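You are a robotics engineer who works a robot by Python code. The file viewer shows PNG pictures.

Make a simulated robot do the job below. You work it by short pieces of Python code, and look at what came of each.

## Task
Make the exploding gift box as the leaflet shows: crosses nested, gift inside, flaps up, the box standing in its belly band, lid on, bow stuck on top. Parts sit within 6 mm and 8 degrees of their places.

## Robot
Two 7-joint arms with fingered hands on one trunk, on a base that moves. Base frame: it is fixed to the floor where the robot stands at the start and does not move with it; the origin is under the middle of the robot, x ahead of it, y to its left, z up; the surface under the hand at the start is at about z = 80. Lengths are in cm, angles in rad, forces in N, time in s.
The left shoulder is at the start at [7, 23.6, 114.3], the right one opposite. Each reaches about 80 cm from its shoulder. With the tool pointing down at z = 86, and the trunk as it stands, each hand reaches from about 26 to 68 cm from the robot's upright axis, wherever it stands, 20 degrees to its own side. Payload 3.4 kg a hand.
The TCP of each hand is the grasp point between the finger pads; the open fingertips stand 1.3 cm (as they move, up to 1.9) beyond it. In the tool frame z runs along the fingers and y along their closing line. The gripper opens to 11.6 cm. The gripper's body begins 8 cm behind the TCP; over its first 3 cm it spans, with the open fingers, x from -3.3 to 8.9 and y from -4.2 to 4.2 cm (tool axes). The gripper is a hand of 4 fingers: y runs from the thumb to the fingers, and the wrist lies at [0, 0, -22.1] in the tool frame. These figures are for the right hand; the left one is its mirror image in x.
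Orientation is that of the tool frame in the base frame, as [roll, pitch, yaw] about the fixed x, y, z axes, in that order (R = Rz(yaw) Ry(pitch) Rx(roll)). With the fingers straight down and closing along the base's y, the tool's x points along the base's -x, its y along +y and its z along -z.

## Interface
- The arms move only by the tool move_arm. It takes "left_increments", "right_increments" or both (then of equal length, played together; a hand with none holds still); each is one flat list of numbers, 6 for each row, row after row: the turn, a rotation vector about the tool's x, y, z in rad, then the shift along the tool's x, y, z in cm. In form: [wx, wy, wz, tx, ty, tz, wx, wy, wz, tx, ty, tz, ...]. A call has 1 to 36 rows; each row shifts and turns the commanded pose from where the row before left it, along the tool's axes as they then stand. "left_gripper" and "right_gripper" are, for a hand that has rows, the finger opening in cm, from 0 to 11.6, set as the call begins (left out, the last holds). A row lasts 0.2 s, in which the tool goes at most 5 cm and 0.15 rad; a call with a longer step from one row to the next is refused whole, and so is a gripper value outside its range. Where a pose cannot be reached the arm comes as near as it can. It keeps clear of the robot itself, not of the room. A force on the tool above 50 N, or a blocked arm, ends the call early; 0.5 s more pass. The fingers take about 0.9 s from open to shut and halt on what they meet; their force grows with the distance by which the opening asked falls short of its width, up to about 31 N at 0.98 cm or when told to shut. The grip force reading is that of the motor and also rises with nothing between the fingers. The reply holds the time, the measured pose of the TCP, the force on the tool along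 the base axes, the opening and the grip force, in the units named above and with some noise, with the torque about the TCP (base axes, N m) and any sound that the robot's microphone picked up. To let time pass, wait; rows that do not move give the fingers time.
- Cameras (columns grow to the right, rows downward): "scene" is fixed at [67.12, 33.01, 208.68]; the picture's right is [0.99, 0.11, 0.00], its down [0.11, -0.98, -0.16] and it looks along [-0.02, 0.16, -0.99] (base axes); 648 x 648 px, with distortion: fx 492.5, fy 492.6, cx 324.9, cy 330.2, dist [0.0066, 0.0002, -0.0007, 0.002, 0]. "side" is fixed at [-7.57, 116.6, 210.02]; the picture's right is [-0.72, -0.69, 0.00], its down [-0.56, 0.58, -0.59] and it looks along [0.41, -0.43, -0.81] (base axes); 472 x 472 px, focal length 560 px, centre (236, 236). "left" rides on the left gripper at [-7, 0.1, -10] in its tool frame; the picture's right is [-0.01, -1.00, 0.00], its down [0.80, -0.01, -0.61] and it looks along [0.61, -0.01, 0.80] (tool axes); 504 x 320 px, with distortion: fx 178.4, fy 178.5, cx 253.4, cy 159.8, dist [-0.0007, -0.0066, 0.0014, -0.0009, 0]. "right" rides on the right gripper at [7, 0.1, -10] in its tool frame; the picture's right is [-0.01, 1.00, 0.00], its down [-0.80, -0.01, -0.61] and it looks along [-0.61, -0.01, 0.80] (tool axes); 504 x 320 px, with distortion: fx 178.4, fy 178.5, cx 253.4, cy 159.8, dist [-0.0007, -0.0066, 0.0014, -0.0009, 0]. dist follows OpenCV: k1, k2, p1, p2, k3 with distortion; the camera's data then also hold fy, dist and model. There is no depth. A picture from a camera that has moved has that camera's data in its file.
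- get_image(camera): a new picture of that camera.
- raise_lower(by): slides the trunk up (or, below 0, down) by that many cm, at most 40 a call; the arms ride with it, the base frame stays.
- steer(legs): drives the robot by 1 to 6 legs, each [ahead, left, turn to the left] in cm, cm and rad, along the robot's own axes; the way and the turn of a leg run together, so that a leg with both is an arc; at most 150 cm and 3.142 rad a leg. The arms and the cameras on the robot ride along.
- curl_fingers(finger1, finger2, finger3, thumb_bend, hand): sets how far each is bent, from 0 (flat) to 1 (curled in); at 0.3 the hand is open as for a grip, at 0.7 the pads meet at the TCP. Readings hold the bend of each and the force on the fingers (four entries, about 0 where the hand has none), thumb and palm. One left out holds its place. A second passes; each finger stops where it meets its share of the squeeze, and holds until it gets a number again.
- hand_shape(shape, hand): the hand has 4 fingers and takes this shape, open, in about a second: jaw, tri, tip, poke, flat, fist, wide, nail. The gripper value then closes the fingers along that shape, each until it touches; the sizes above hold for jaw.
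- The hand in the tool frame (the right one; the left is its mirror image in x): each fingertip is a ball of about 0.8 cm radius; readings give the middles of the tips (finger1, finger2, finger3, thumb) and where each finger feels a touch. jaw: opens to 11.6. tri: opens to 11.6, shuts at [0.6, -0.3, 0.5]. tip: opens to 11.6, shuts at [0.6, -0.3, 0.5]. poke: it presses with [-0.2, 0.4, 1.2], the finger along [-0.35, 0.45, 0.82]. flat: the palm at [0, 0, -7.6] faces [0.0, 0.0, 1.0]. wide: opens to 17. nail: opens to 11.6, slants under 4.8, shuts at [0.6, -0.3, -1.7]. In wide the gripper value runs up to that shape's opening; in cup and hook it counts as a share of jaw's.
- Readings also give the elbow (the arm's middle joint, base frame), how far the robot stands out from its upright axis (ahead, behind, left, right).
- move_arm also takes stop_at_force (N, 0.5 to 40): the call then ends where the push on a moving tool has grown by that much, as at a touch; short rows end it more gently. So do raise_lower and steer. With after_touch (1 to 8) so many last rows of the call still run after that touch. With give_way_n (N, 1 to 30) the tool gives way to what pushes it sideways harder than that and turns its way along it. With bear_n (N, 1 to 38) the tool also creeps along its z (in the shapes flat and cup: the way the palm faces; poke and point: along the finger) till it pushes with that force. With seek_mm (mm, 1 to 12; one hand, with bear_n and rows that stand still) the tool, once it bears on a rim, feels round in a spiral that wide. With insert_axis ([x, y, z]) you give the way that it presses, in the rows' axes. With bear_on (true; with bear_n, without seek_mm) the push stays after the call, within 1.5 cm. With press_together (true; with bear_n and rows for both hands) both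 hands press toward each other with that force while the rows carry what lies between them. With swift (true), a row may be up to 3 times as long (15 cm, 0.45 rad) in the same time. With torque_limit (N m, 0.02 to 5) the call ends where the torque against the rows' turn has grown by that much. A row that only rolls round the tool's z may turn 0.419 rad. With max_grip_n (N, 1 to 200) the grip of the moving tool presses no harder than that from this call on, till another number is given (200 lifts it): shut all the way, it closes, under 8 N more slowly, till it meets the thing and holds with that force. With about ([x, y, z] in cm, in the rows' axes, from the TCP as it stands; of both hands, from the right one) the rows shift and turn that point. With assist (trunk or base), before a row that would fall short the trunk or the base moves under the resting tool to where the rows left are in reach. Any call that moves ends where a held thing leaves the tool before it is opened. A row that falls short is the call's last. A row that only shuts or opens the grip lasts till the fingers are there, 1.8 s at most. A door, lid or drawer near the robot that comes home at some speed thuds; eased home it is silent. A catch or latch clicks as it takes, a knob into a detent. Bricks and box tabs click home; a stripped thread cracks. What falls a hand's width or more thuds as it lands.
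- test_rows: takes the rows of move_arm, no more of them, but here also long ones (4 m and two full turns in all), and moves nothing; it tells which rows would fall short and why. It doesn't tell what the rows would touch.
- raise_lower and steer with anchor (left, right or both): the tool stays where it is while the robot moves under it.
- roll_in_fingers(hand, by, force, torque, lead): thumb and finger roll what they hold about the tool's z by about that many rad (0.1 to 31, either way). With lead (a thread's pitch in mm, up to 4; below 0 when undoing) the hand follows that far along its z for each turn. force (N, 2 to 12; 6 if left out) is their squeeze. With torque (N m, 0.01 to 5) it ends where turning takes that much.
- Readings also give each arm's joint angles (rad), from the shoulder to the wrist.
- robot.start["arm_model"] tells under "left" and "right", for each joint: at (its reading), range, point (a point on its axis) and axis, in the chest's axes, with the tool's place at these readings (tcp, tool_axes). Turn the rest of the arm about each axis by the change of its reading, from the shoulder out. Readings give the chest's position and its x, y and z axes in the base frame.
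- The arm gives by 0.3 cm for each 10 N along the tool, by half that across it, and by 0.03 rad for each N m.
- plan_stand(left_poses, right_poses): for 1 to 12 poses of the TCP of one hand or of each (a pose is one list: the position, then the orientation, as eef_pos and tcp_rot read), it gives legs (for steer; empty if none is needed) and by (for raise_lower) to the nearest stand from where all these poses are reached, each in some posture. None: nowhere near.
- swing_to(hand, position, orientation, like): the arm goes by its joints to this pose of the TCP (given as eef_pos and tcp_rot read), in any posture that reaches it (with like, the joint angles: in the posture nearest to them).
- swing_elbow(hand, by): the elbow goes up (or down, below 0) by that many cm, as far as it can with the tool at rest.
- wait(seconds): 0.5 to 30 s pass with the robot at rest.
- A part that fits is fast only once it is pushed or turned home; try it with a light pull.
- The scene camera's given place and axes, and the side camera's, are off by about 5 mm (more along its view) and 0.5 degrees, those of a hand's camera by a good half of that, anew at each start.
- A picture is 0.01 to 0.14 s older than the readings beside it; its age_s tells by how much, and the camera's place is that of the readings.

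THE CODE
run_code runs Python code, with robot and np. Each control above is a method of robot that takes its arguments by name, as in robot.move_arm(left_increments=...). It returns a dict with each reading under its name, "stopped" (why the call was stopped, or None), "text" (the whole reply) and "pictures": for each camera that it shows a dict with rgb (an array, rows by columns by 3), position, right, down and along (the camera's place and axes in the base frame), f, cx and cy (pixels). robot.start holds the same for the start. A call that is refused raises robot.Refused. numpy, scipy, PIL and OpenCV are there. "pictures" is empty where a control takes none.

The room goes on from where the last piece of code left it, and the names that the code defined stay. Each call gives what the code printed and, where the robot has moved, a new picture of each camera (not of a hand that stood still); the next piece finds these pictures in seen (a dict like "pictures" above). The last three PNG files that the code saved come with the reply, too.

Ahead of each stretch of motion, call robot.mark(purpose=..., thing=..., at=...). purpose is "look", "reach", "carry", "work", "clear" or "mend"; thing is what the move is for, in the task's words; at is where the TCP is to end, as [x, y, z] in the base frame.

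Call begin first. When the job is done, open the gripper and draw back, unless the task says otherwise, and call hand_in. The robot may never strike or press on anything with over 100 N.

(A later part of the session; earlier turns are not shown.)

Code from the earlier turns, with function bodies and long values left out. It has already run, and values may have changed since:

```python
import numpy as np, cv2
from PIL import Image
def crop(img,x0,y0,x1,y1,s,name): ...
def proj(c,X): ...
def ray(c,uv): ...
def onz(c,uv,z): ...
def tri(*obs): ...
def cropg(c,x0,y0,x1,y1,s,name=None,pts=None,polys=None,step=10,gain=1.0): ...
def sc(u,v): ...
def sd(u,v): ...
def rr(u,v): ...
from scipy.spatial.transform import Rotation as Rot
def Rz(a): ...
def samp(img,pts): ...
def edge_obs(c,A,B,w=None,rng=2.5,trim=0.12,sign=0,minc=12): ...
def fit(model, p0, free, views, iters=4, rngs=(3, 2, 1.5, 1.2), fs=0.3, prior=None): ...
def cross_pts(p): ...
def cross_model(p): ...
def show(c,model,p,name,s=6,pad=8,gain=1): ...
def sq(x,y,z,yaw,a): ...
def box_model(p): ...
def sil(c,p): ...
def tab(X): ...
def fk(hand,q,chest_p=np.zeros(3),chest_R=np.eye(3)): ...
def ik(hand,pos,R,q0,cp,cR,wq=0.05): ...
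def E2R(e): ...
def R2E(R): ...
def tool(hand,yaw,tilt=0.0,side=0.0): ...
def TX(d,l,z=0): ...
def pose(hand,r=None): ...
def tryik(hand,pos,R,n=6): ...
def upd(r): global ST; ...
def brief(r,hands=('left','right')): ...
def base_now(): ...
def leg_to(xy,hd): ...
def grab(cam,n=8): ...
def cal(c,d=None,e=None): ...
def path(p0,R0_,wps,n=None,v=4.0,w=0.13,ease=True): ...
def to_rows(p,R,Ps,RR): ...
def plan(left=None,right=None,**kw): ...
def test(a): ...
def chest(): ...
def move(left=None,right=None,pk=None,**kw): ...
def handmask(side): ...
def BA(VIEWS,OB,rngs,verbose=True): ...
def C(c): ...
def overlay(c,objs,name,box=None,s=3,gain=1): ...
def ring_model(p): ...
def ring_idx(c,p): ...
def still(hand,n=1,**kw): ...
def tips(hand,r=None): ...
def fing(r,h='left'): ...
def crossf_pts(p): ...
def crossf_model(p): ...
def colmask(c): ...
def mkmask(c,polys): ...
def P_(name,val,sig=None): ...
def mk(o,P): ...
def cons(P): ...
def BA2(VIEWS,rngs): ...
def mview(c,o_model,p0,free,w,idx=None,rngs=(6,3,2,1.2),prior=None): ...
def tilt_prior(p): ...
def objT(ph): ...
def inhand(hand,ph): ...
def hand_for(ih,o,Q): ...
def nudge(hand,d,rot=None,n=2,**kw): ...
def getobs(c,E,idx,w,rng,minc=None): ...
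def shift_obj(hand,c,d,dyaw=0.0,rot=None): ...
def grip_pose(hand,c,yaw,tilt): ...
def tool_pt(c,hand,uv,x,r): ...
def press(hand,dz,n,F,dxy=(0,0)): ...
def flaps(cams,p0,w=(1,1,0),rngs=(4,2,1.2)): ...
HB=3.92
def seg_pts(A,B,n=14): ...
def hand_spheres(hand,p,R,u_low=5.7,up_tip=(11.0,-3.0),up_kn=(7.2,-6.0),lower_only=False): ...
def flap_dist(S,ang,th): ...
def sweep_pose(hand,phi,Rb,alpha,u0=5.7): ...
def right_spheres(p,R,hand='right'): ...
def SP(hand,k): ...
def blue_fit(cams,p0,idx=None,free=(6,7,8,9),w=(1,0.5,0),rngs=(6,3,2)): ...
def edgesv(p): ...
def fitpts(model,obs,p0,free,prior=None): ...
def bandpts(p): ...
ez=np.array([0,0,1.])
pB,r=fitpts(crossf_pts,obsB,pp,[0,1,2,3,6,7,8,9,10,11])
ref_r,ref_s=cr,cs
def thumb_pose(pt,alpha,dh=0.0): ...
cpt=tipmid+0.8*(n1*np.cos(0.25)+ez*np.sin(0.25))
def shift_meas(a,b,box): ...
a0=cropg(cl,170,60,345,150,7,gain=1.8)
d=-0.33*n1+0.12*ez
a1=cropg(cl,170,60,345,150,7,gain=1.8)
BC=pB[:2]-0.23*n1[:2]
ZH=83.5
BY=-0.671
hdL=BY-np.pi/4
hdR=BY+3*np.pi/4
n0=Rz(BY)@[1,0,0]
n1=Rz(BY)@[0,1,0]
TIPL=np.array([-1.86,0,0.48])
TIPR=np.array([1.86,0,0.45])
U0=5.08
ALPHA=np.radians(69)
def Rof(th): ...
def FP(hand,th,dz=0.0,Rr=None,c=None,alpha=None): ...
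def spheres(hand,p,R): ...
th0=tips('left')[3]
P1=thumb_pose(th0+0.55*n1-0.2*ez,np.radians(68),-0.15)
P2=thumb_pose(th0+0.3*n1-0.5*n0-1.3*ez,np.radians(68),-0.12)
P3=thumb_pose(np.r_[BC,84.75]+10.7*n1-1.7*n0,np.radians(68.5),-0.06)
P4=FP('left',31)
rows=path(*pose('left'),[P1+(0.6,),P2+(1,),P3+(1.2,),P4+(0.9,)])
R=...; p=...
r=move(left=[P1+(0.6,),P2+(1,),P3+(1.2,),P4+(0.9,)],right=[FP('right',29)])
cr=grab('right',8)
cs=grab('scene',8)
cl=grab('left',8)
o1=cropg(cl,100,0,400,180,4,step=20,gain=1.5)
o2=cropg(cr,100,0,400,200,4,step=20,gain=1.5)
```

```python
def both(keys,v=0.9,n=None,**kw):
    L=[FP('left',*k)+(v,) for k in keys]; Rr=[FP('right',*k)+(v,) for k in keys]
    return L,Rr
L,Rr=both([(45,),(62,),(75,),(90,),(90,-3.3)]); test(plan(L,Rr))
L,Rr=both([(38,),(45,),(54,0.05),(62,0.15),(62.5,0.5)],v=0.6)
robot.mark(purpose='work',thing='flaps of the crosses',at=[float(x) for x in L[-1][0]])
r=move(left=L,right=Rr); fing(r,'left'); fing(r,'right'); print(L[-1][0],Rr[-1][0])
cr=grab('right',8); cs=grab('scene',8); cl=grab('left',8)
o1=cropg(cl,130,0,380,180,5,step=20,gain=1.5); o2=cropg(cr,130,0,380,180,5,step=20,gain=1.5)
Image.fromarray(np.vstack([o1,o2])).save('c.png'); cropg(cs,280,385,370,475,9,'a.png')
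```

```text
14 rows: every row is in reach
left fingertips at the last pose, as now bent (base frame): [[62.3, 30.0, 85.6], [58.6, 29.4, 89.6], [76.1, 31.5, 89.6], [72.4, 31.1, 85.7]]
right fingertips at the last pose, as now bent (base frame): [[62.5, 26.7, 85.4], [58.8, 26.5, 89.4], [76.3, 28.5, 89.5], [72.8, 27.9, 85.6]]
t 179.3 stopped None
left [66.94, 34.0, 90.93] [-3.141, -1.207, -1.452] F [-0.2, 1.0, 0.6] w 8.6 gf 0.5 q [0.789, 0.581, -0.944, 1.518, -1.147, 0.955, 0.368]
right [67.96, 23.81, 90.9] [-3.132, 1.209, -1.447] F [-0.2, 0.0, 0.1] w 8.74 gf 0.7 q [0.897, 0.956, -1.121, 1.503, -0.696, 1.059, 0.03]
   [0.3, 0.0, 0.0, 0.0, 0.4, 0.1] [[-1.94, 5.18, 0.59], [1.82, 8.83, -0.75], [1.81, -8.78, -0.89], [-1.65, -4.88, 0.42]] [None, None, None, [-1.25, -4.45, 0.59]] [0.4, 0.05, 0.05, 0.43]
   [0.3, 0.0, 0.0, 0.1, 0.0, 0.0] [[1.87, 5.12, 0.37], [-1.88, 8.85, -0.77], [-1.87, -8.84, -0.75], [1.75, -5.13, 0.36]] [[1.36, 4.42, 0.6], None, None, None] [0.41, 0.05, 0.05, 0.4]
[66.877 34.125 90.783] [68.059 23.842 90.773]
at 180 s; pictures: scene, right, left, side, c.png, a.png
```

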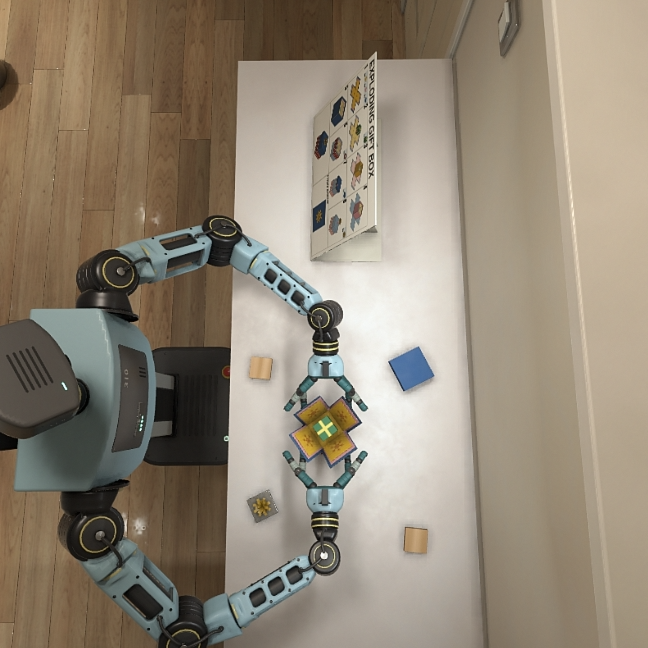

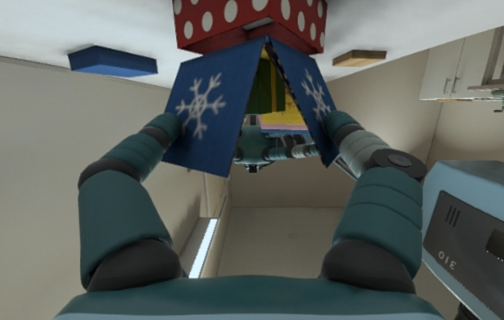

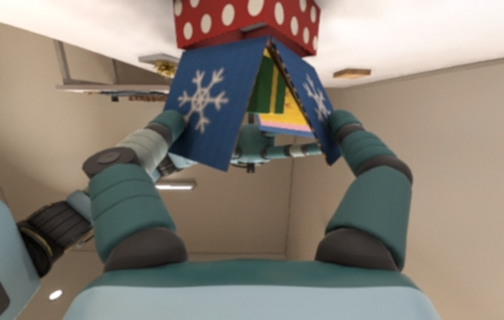

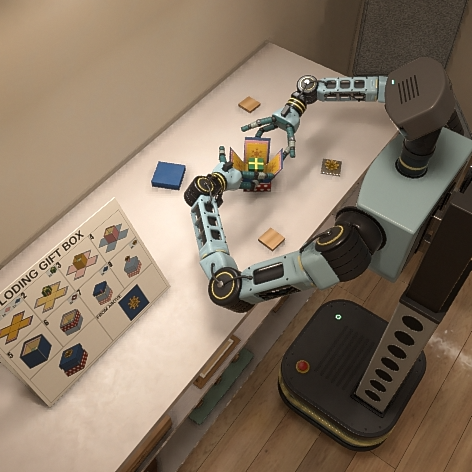

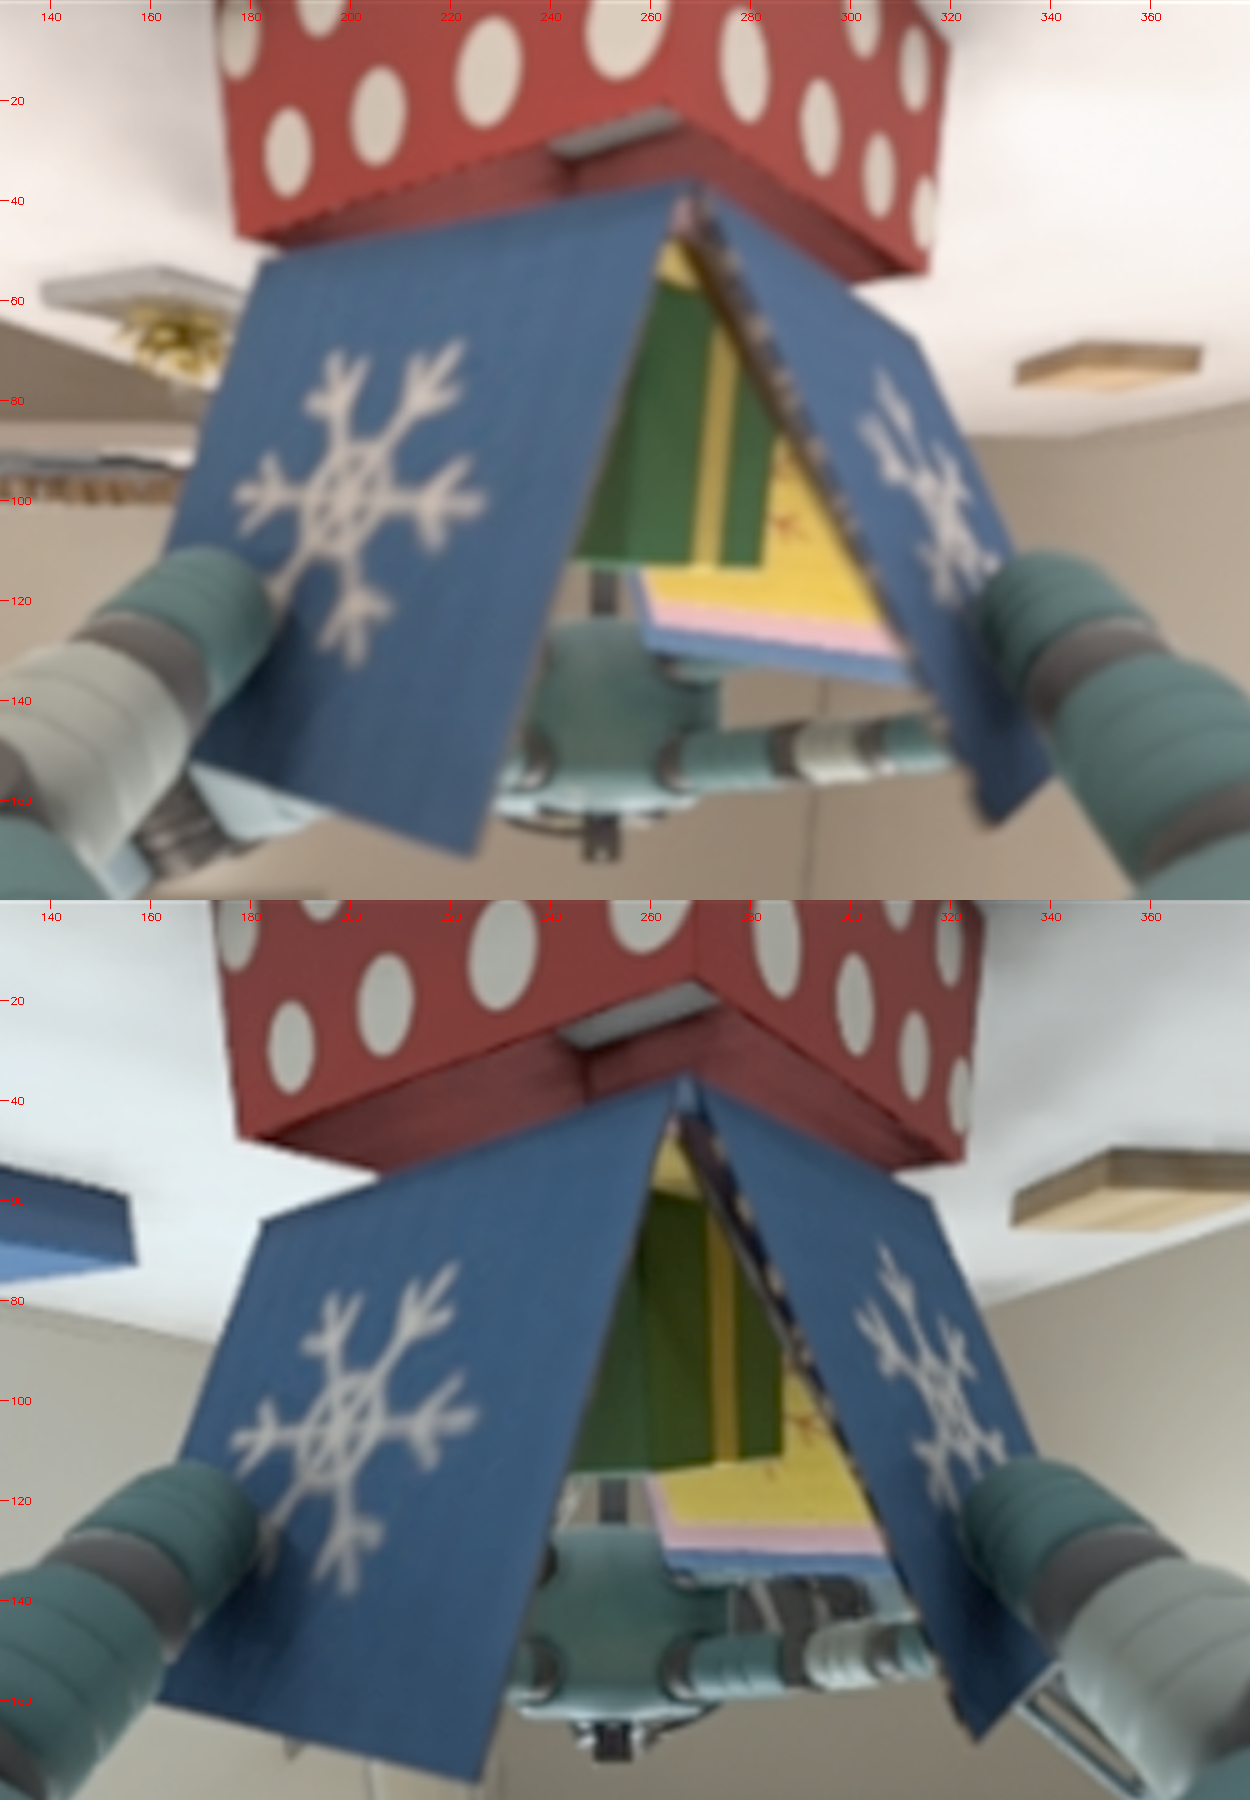

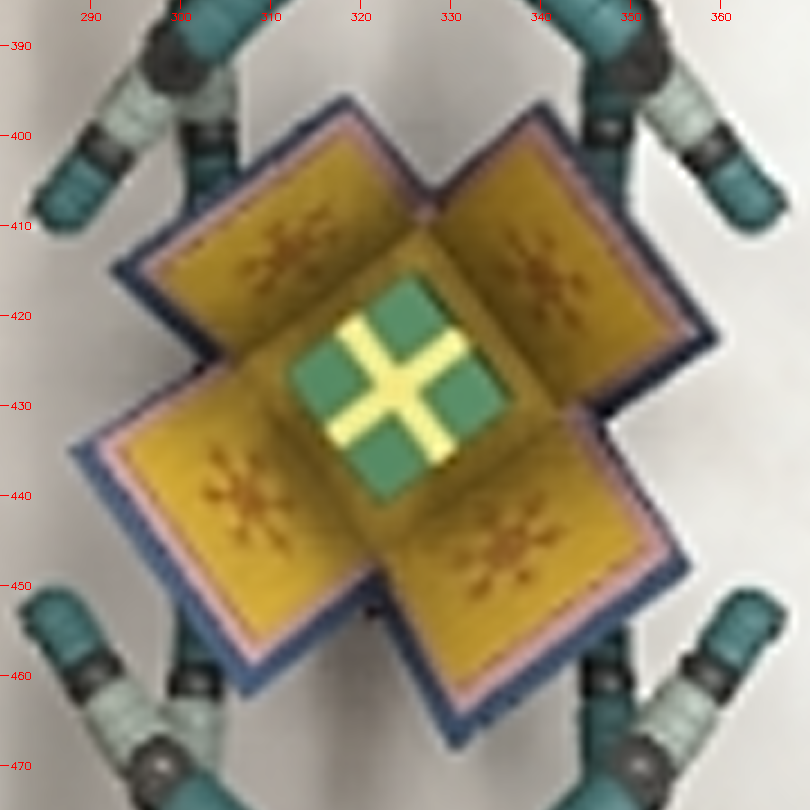

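```python
Ls,Ll,Lr=C(cs),C(cl),C(cr)
obsB=[(Ll,(2,0),(267,35.6)),(Ll,(2,3),(182.4,52.4)),(Ll,(2,1),(224.4,171.6)),(Ll,(2,2),(168,152)),(Ll,(1,0),(313.4,67)),(Ll,(1,2),(328,166)),
 (Lr,(0,0),(266,35)),(Lr,(0,3),(182.2,64.2)),(Lr,(0,1),(225.2,176.6)),(Lr,(3,0),(316.4,59.6)),(Lr,(3,2),(325.4,168.6)),
 (Ls,(2,1),(318.4,395.3)),(Ls,(2,2),(292.1,414.9)),(Ls,(1,2),(340.1,396)),(Ls,(1,1),(360,422.7)),(Ls,(0,2),(356.9,447.9)),(Ls,(0,1),(330.6,468.6)),(Ls,(3,2),(307.3,462.7)),(Ls,(3,1),(287.4,435))]
p0=pB.copy(); p0[3]-=0.14; p0[6:10]=1.08; p0[2]=84.4
pB,r=fitpts(crossf_pts,obsB,p0,[0,1,2,3,6,7,8,9,10,11]); print(np.round(pB,3),np.degrees(pB[6:10]),r)
obsN=[(Ll,2,(263.4,20.6)),(Ll,3,(177.4,47.4)),(Ll,1,(316,54.6)),(Ll,5,(320,8.4)),(Lr,0,(269.4,15.6)),(Lr,1,(177.4,47.4)),(Lr,3,(323,52.2))]
pN,r=fitpts(bandpts,obsN,[67.4,29,83.48,-0.8],[0,1,2,3]); print(np.round(pN,3),r)
print(np.round(crossf_pts(pB)[:,0],2))
print(tips('left')[[0,3]],tips('right')[[0,3]])
def contact_info(pB):
    out=[]
    Rt=Rot.from_rotvec([pB[10],pB[11],0]).as_matrix()
    for k,t in ((0,tips('right')[3]),(1,tips('left')[3]),(2,tips('left')[0]),(3,tips('right')[0])):
        q=Rz(pB[3]+k*np.pi/2).T@Rt.T@(t-pB[:3]); a=q[0]-HB; th=pB[6+k]
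        print('flap',k,'deg',round(np.degrees(th),1),'R',round(a*np.cos(th)+q[2]*np.sin(th),2),'lat',round(q[1],2),'gap',round(a*np.sin(th)-q[2]*np.cos(th),2))
contact_info(pB)
```

```text
[67.329 28.959 84.222 -0.809  3.85  11.76   1.046  0.968  1.265  1.102 -0.01  -0.052] [59.927 55.486 72.485 63.135] [-3.5  1.6  0.8  1.3  5.9  1.4 -7.2 -3.1 -1.8  0.8 -1.  -0.7 -2.   1.1  1.4 -2.1 -0.6  0.1 -1.8 -1.5 -0.3 -0.7  1.4  2.5  1.5  2.9  1.3 -1.3  1.4 -1.6 -0.4
 -0.8 -0.6 -1.  -0.2  0.2  0.1  0.6]
[67.207 28.887 83.485 -0.802] [-0.4 -1.  -1.8  0.2 -0.1  0.9  0.2  2.1 -0.9 -1.1  0.3  0.1 -1.3  0.1]
[[67.24 23.47 84.27]
 [72.82 28.88 84.51]
 [67.41 34.45 84.17]
 [61.84 29.04 83.93]]
[[61.781 33.521 88.906]
 [71.762 34.774 89.24 ]] [[62.916 22.91  89.003]
 [73.095 24.118 89.153]]
flap 0 deg 59.9 R 5.85 lat 0.98 gap 0.97
flap 1 deg 55.5 R 5.94 lat 0.94 gap 0.11
flap 2 deg 72.5 R 5.68 lat 0.72 gap 1.35
flap 3 deg 63.1 R 5.9 lat 1.54 gap 0.71
at 180 s; pictures: none, as the robot has not moved
```

```python
obsB2=[o for o in obsB if not (o[0] is Ll and o[1]==(2,2))]
pB,r=fitpts(crossf_pts,obsB2,pB,[0,1,2,3,6,7,8,9,10,11]); print(np.round(pB,3),np.degrees(pB[6:10]),r)
print(np.round(crossf_pts(pB)[:,0],2)); contact_info(pB)
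cr=grab('right',8); cs=grab('scene',8); cl=grab('left',8)
M=[(crossf_model,pB),(box_model,[*pN,4.2,3.39])]
o1=overlay(cl,M,None,(130,0,380,180),5,gain=1.5); o2=overlay(cr,M,None,(130,0,380,180),5,gain=1.5)
Image.fromarray(np.vstack([o1,o2])).save('c.png'); overlay(cs,M,'a.png',(280,385,370,475),9)
```

```text
[67.355 28.971 84.212 -0.829  3.85  11.76   1.02   0.987  1.172  1.113 -0.014 -0.055] [58.467 56.547 67.131 63.756] [-1.2  1.1  0.8  0.6  0.  -0.2 -2.   1.1 -0.8 -0.4 -0.6  1.4  0.8 -2.3 -0.1 -0.3 -2.7 -1.5 -0.2 -0.9  0.4 -0.   0.2 -0.3  1.6 -0.8  1.2 -0.7 -0.2  0.2 -0.8
 -0.5 -0.5 -0.5  0.3 -0.4]
[[67.17 23.48 84.28]
 [72.84 28.79 84.51]
 [67.54 34.46 84.15]
 [61.87 29.16 83.91]]
flap 0 deg 58.5 R 5.85 lat 1.1 gap 0.82
flap 1 deg 56.5 R 5.93 lat 1.07 gap 0.16
flap 2 deg 67.1 R 5.81 lat 0.88 gap 0.77
flap 3 deg 63.8 R 5.89 lat 1.7 gap 0.77
at 183 s; pictures: c.png, a.png
```

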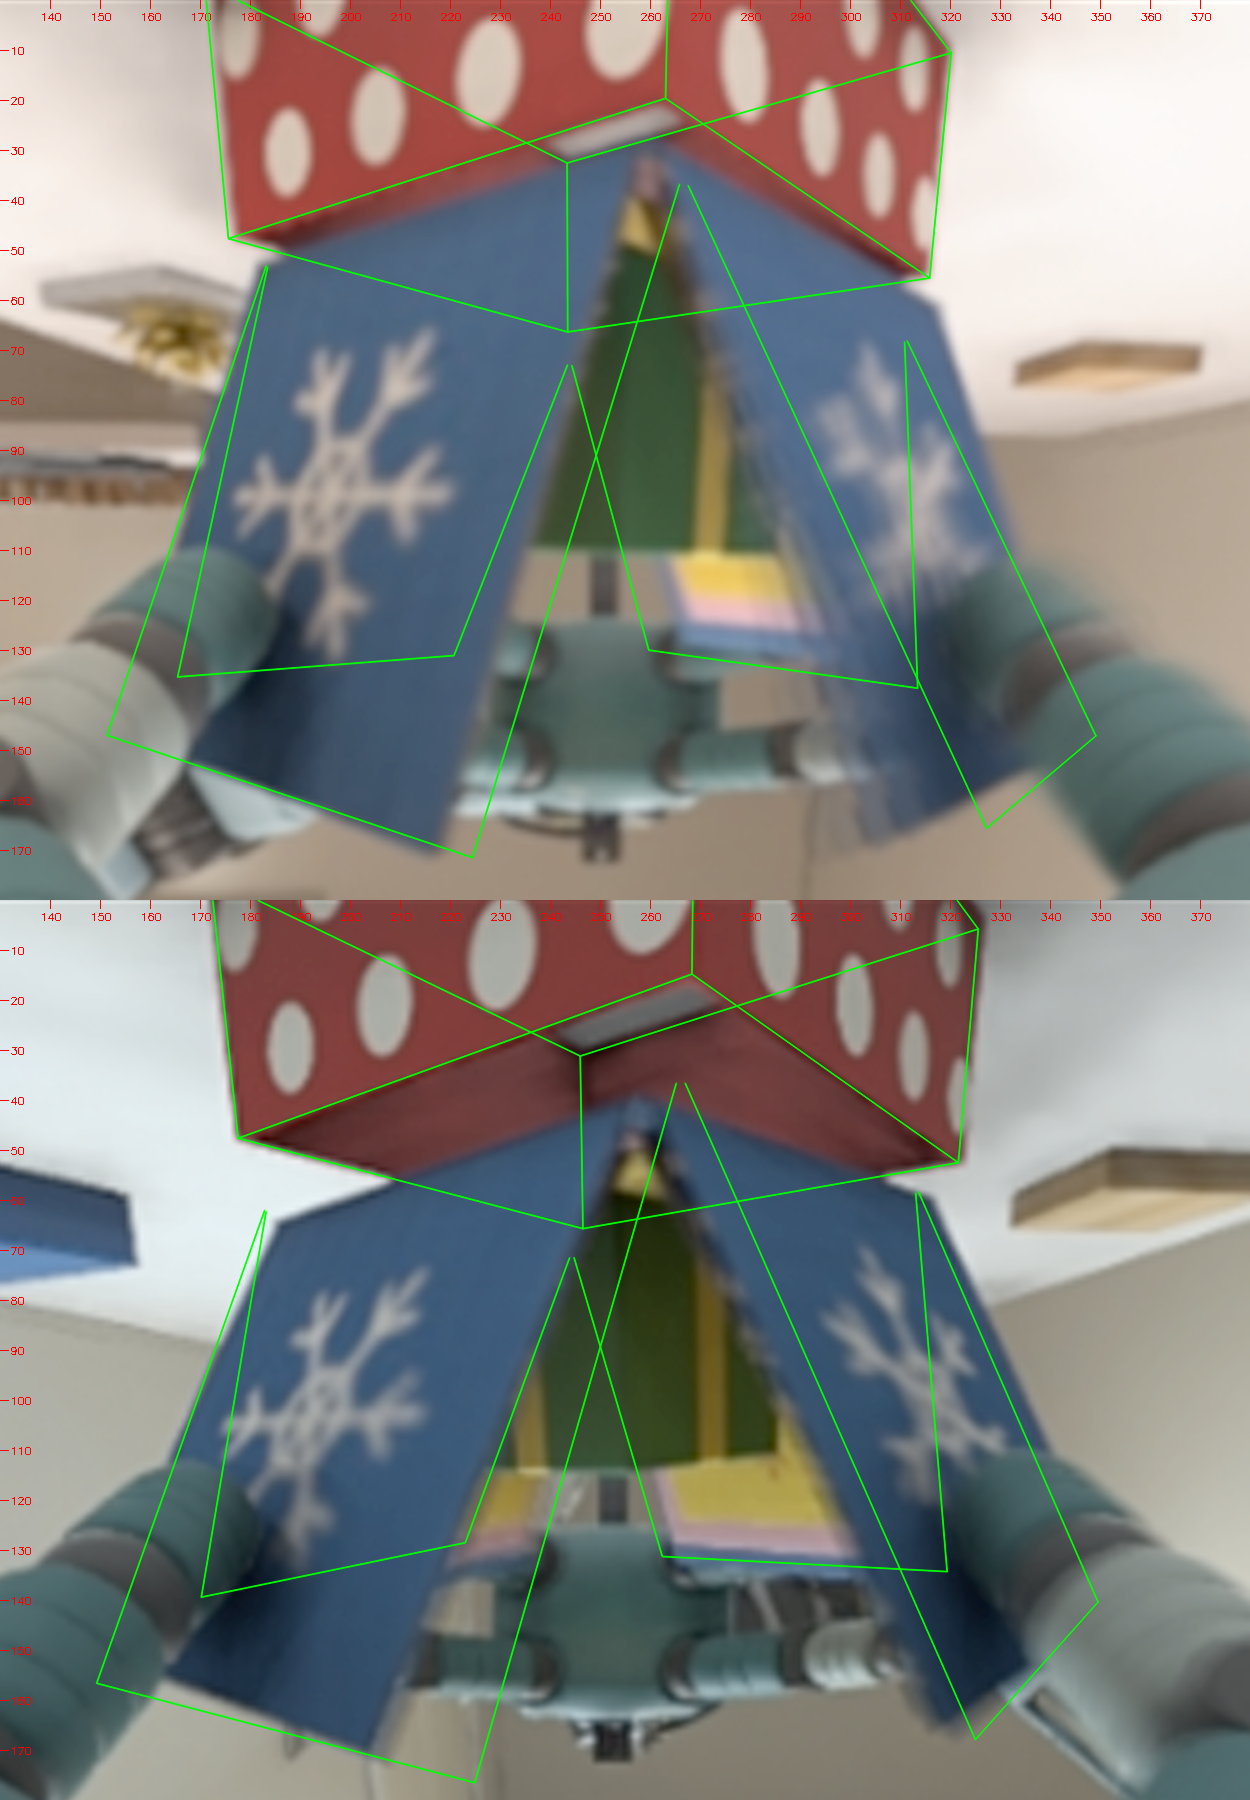

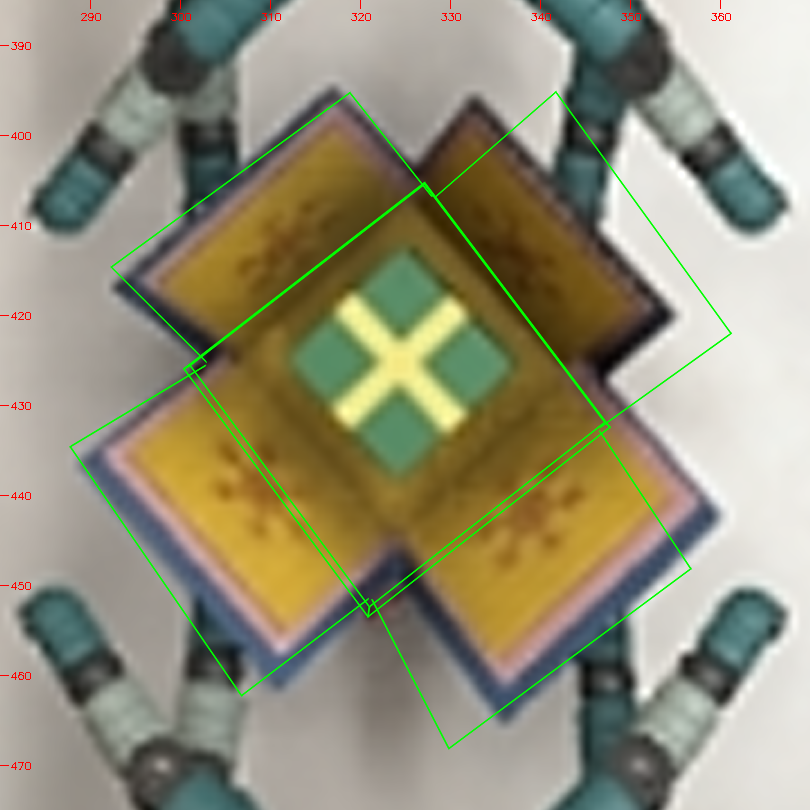

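```python
r=upd(robot.move_arm(left_increments=[0.0]*24,right_increments=[0.0]*24,left_gripper=7.7,right_gripper=7.7)); brief(r); fing(r,'left'); fing(r,'right')
cr=grab('right',6); cs=grab('scene',6); cl=grab('left',6)
o1=cropg(cl,130,0,380,180,5,step=20,gain=1.5); o2=cropg(cr,130,0,380,180,5,step=20,gain=1.5)
Image.fromarray(np.vstack([o1,o2])).save('c.png'); cropg(cs,280,385,370,475,9,'a.png')
```

```text
t 186.2 stopped None
left [66.93, 34.01, 90.92] [-3.141, -1.207, -1.452] F [0.3, 0.3, -0.2] w 5.55 gf 2.1 q [0.787, 0.581, -0.944, 1.518, -1.147, 0.955, 0.368]
right [67.95, 23.81, 90.89] [-3.133, 1.213, -1.447] F [0.5, -0.1, -0.1] w 2.43 gf 3.4 q [0.897, 0.956, -1.121, 1.501, -0.696, 1.059, 0.03]
   [0.5, 0.0, 0.1, 0.0, 0.6, 0.0] [[-1.88, 3.3, 0.42], [1.9, 4.2, 0.42], [1.9, -4.14, 0.46], [-1.75, -3.08, 0.36]] [[-1.71, 2.72, 0.95], None, None, [-1.46, -2.58, 0.79]] [0.53, 0.47, 0.47, 0.53]
   [0.5, 0.1, 0.1, 0.0, 0.3, 0.1] [[1.87, 1.75, 0.31], [-1.85, 1.96, 0.28], [-1.91, -1.97, 0.31], [1.76, -1.36, 0.27]] [[1.51, 1.24, 0.83], None, None, None] [0.64, 0.62, 0.62, 0.64]
at 187 s; pictures: scene, right, left, side, c.png, a.png
```

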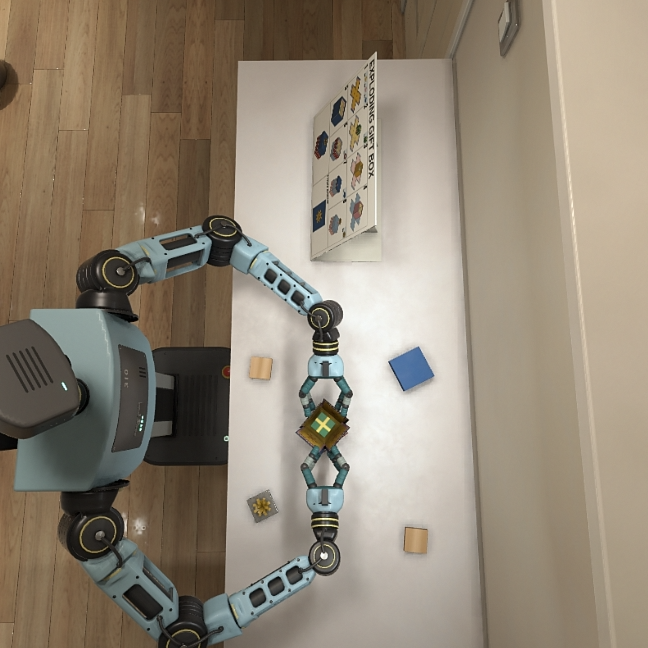

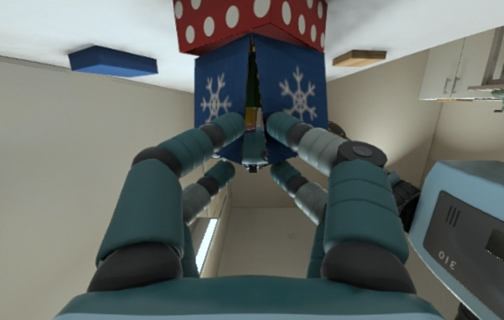

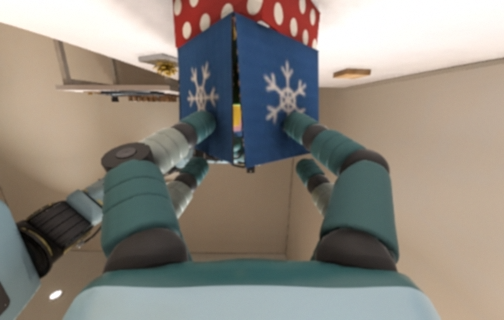

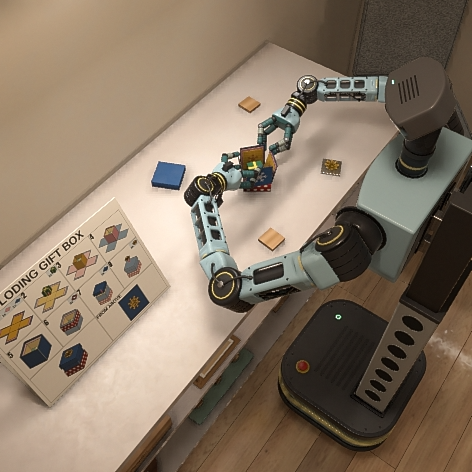

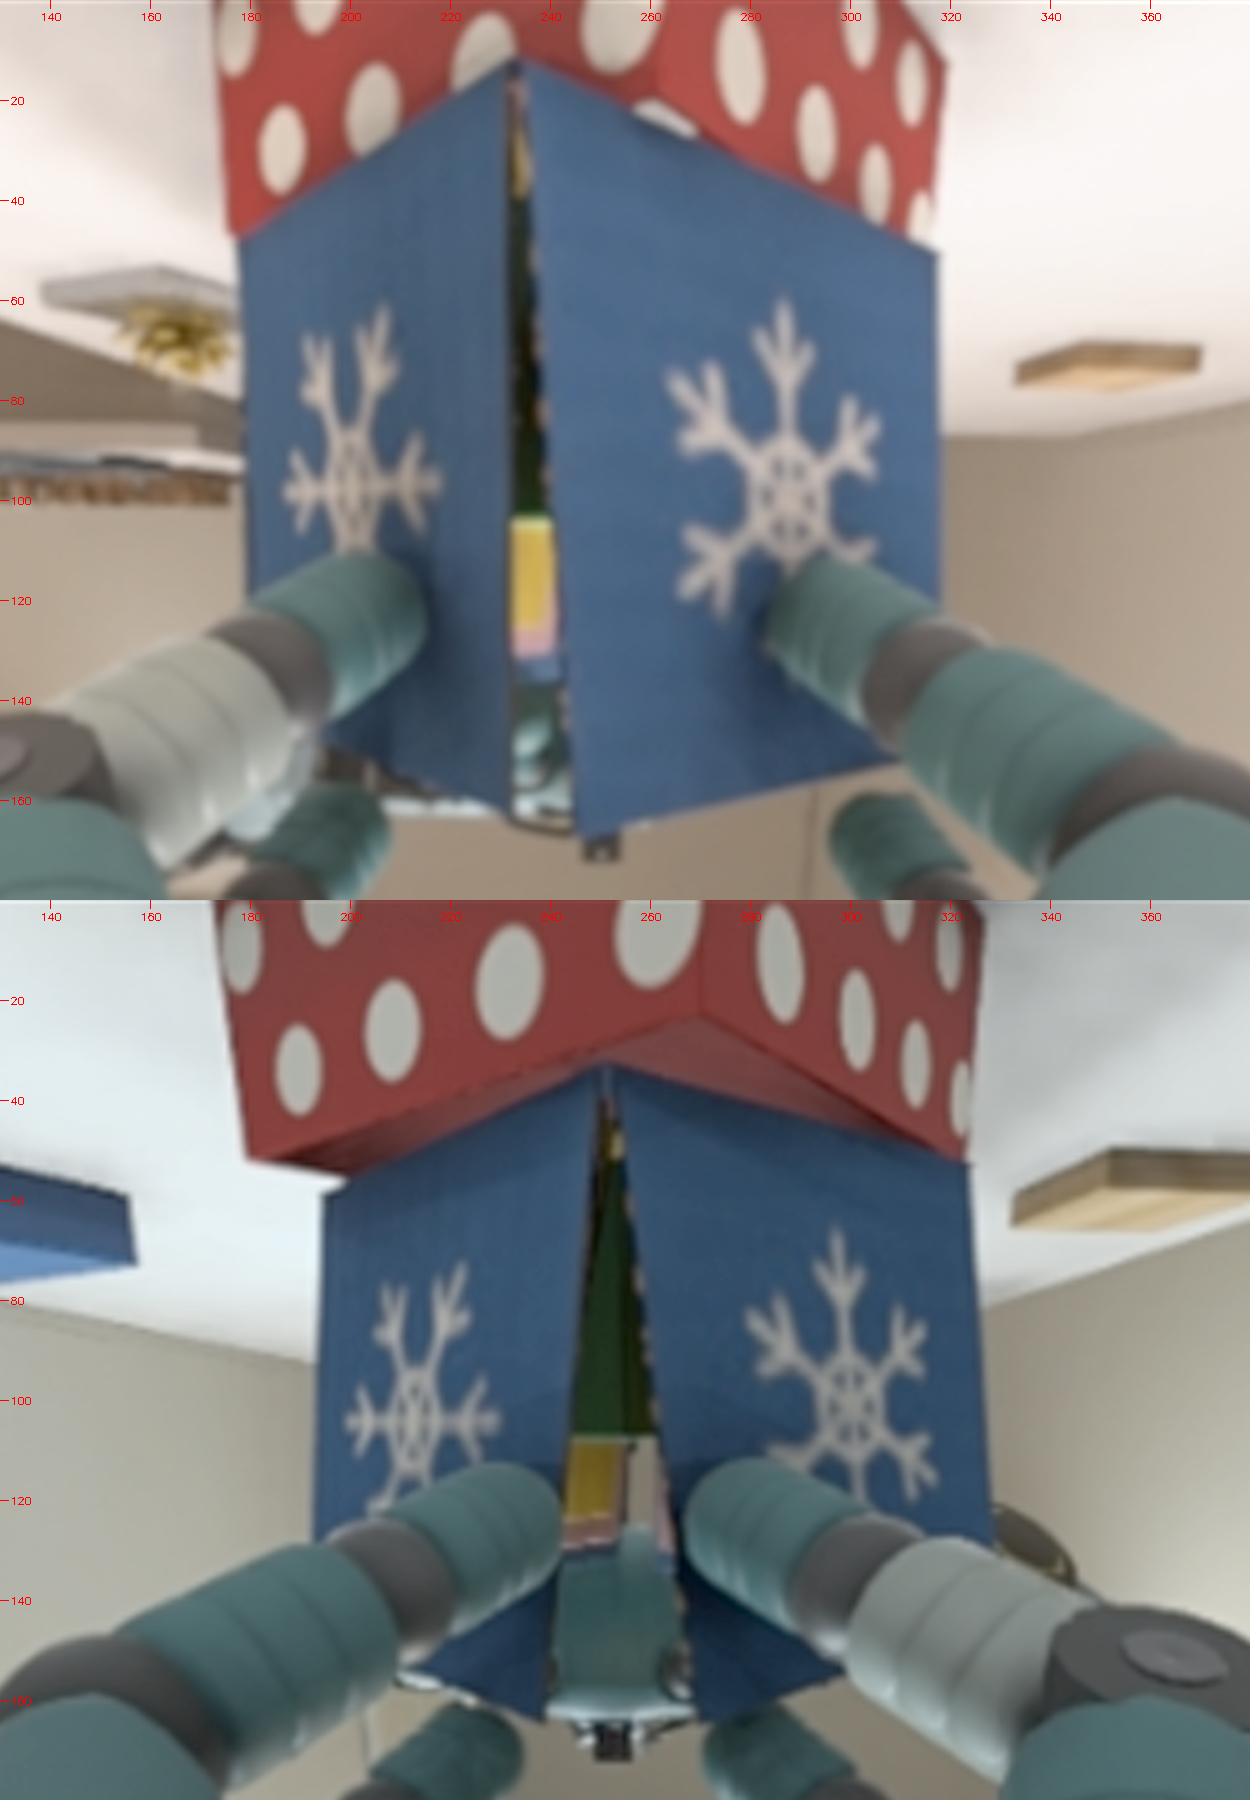

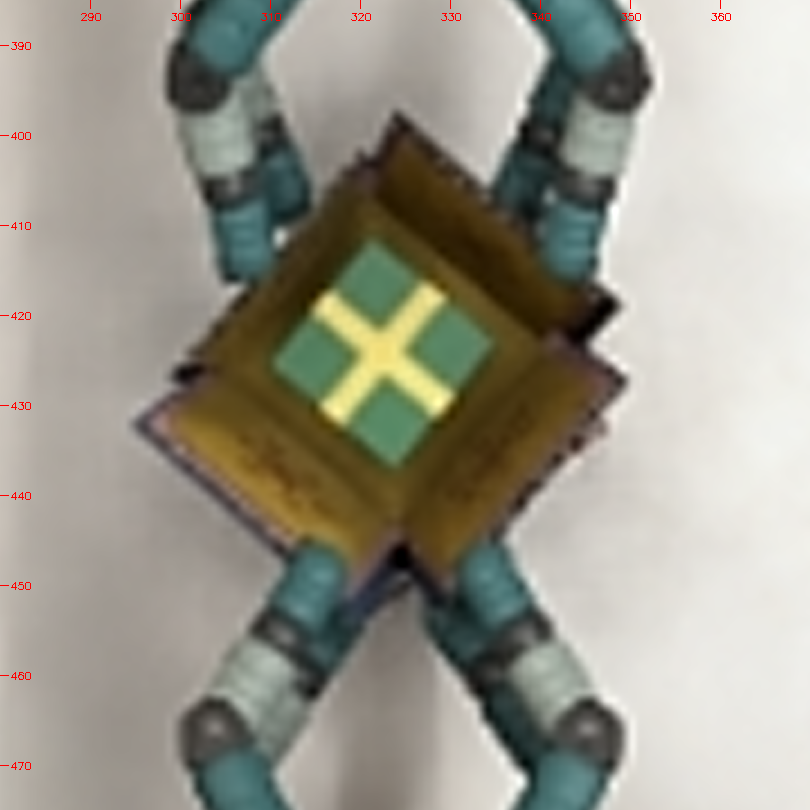

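```python
r=robot.get_image(camera='scene'); print(r['text'][:1500])
cr=grab('right',6); cs=grab('scene',6); cl=grab('left',6); cd=grab('side',6)
r=robot.get_image(camera='scene'); print(r['text'][:200])
o1=cropg(cl,130,0,380,180,5,step=20,gain=1.5); o2=cropg(cr,130,0,380,180,5,step=20,gain=1.5)
Image.fromarray(np.vstack([o1,o2])).save('c.png'); cropg(cs,280,385,370,475,9,'a.png'); cropg(cd,215,125,295,205,10,'b.png')
```

```text
taken
taken
at 187 s; pictures: c.png, a.png, b.png
```

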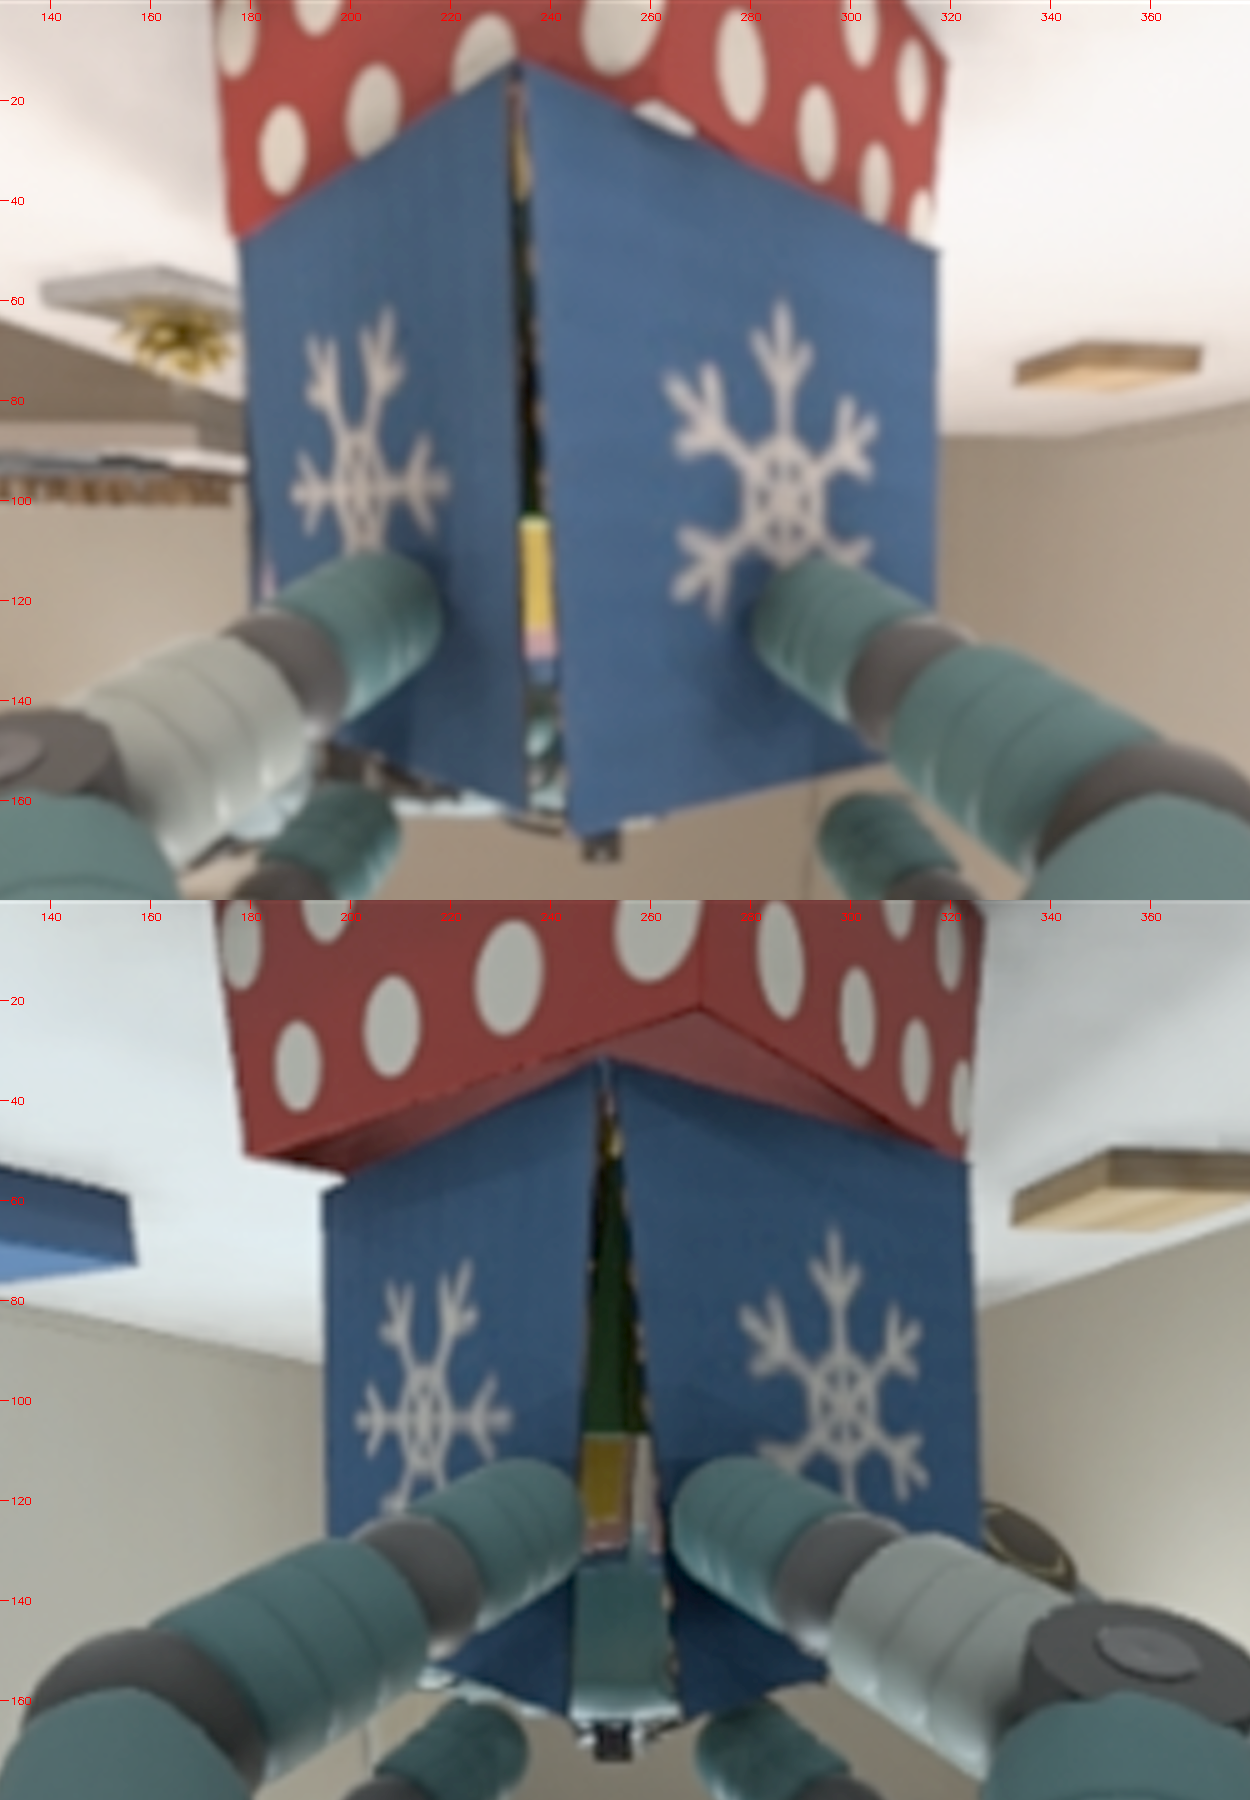

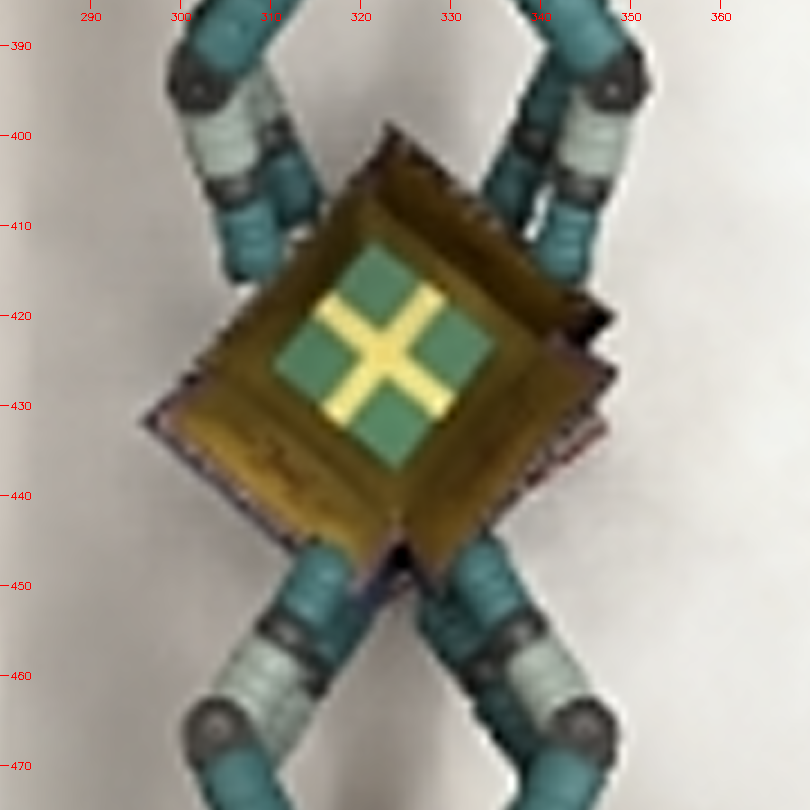

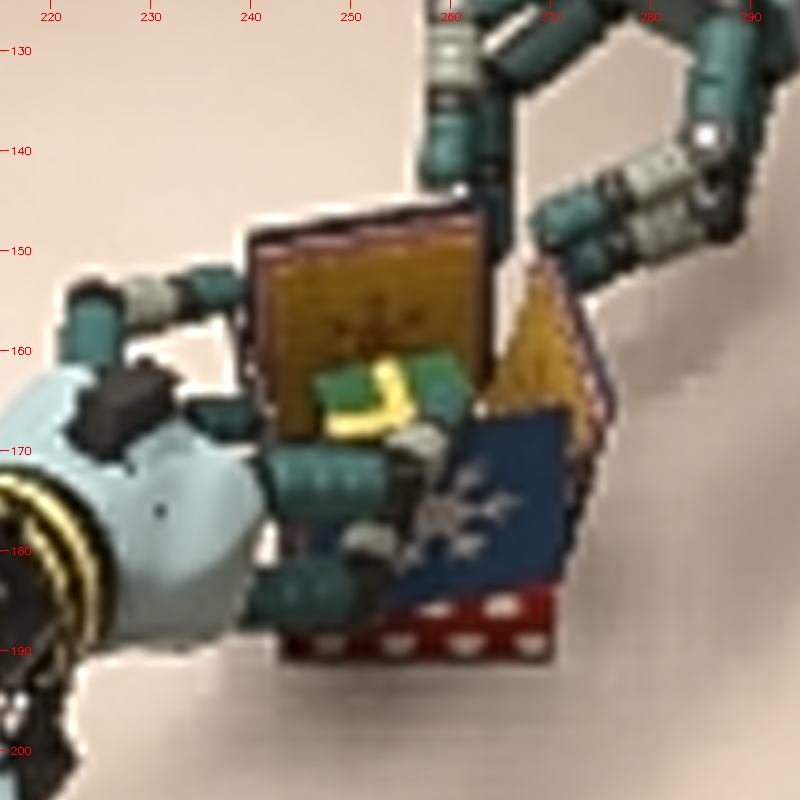

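```python
fL=Rz(hdL)@[1,0,0]; fR=Rz(hdR)@[1,0,0]
pl,Rl=pose('left'); pr,Rr_=pose('right')
robot.mark(purpose='work',thing='flaps of the box, held upright',at=[float(x) for x in pr+1.8*fR])
a={'left_increments':[float(x) for x in np.r_[np.zeros(3),Rl.T@(0.3*fL),np.zeros(12)]],
   'right_increments':[float(x) for x in np.r_[np.zeros(3),Rr_.T@(1.3*fR),np.zeros(3),Rr_.T@(0.5*fR),np.zeros(6)]]}
r=upd(robot.move_arm(**a,left_gripper=4.8,right_gripper=4.8,max_grip_n=1)); brief(r); fing(r,'left'); fing(r,'right')
cr=grab('right',3); cs=grab('scene',3); cl=grab('left',3)
o1=cropg(cl,130,0,380,180,5,step=20,gain=1.5); o2=cropg(cr,130,0,380,180,5,step=20,gain=1.5)
Image.fromarray(np.vstack([o1,o2])).save('c.png'); cropg(cs,280,385,370,475,9,'a.png')
```

```text
t 188.4 stopped None
left [66.92, 33.88, 90.9] [-3.141, -1.207, -1.452] F [0.1, 0.7, -0.6] w 4.19 gf 0.0 q [0.791, 0.576, -0.946, 1.517, -1.15, 0.951, 0.372]
right [67.81, 25.71, 90.84] [-3.13, 1.212, -1.445] F [-0.1, -0.2, -0.1] w 5.33 gf 0.4 q [0.906, 0.927, -1.131, 1.518, -0.719, 1.023, 0.059]
   [0.4, 0.0, 0.0, 0.0, 0.5, 0.0] [[-1.85, 3.01, 0.33], [1.95, 3.25, 0.52], [1.96, -3.23, 0.47], [-1.76, -2.74, 0.54]] [[-1.72, 2.6, 0.93], None, None, [-1.64, -2.23, 0.99]] [0.54, 0.54, 0.54, 0.57]
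   [0.5, 0.1, 0.0, 0.0, 0.3, 0.1] [[1.85, 3.87, 0.42], [-1.98, 3.14, 0.52], [-1.92, -3.17, 0.51], [1.84, -3.54, 0.43]] [[1.44, 3.48, 0.73], None, None, None] [0.48, 0.53, 0.53, 0.51]
at 189 s; pictures: scene, right, left, side, c.png, a.png
```

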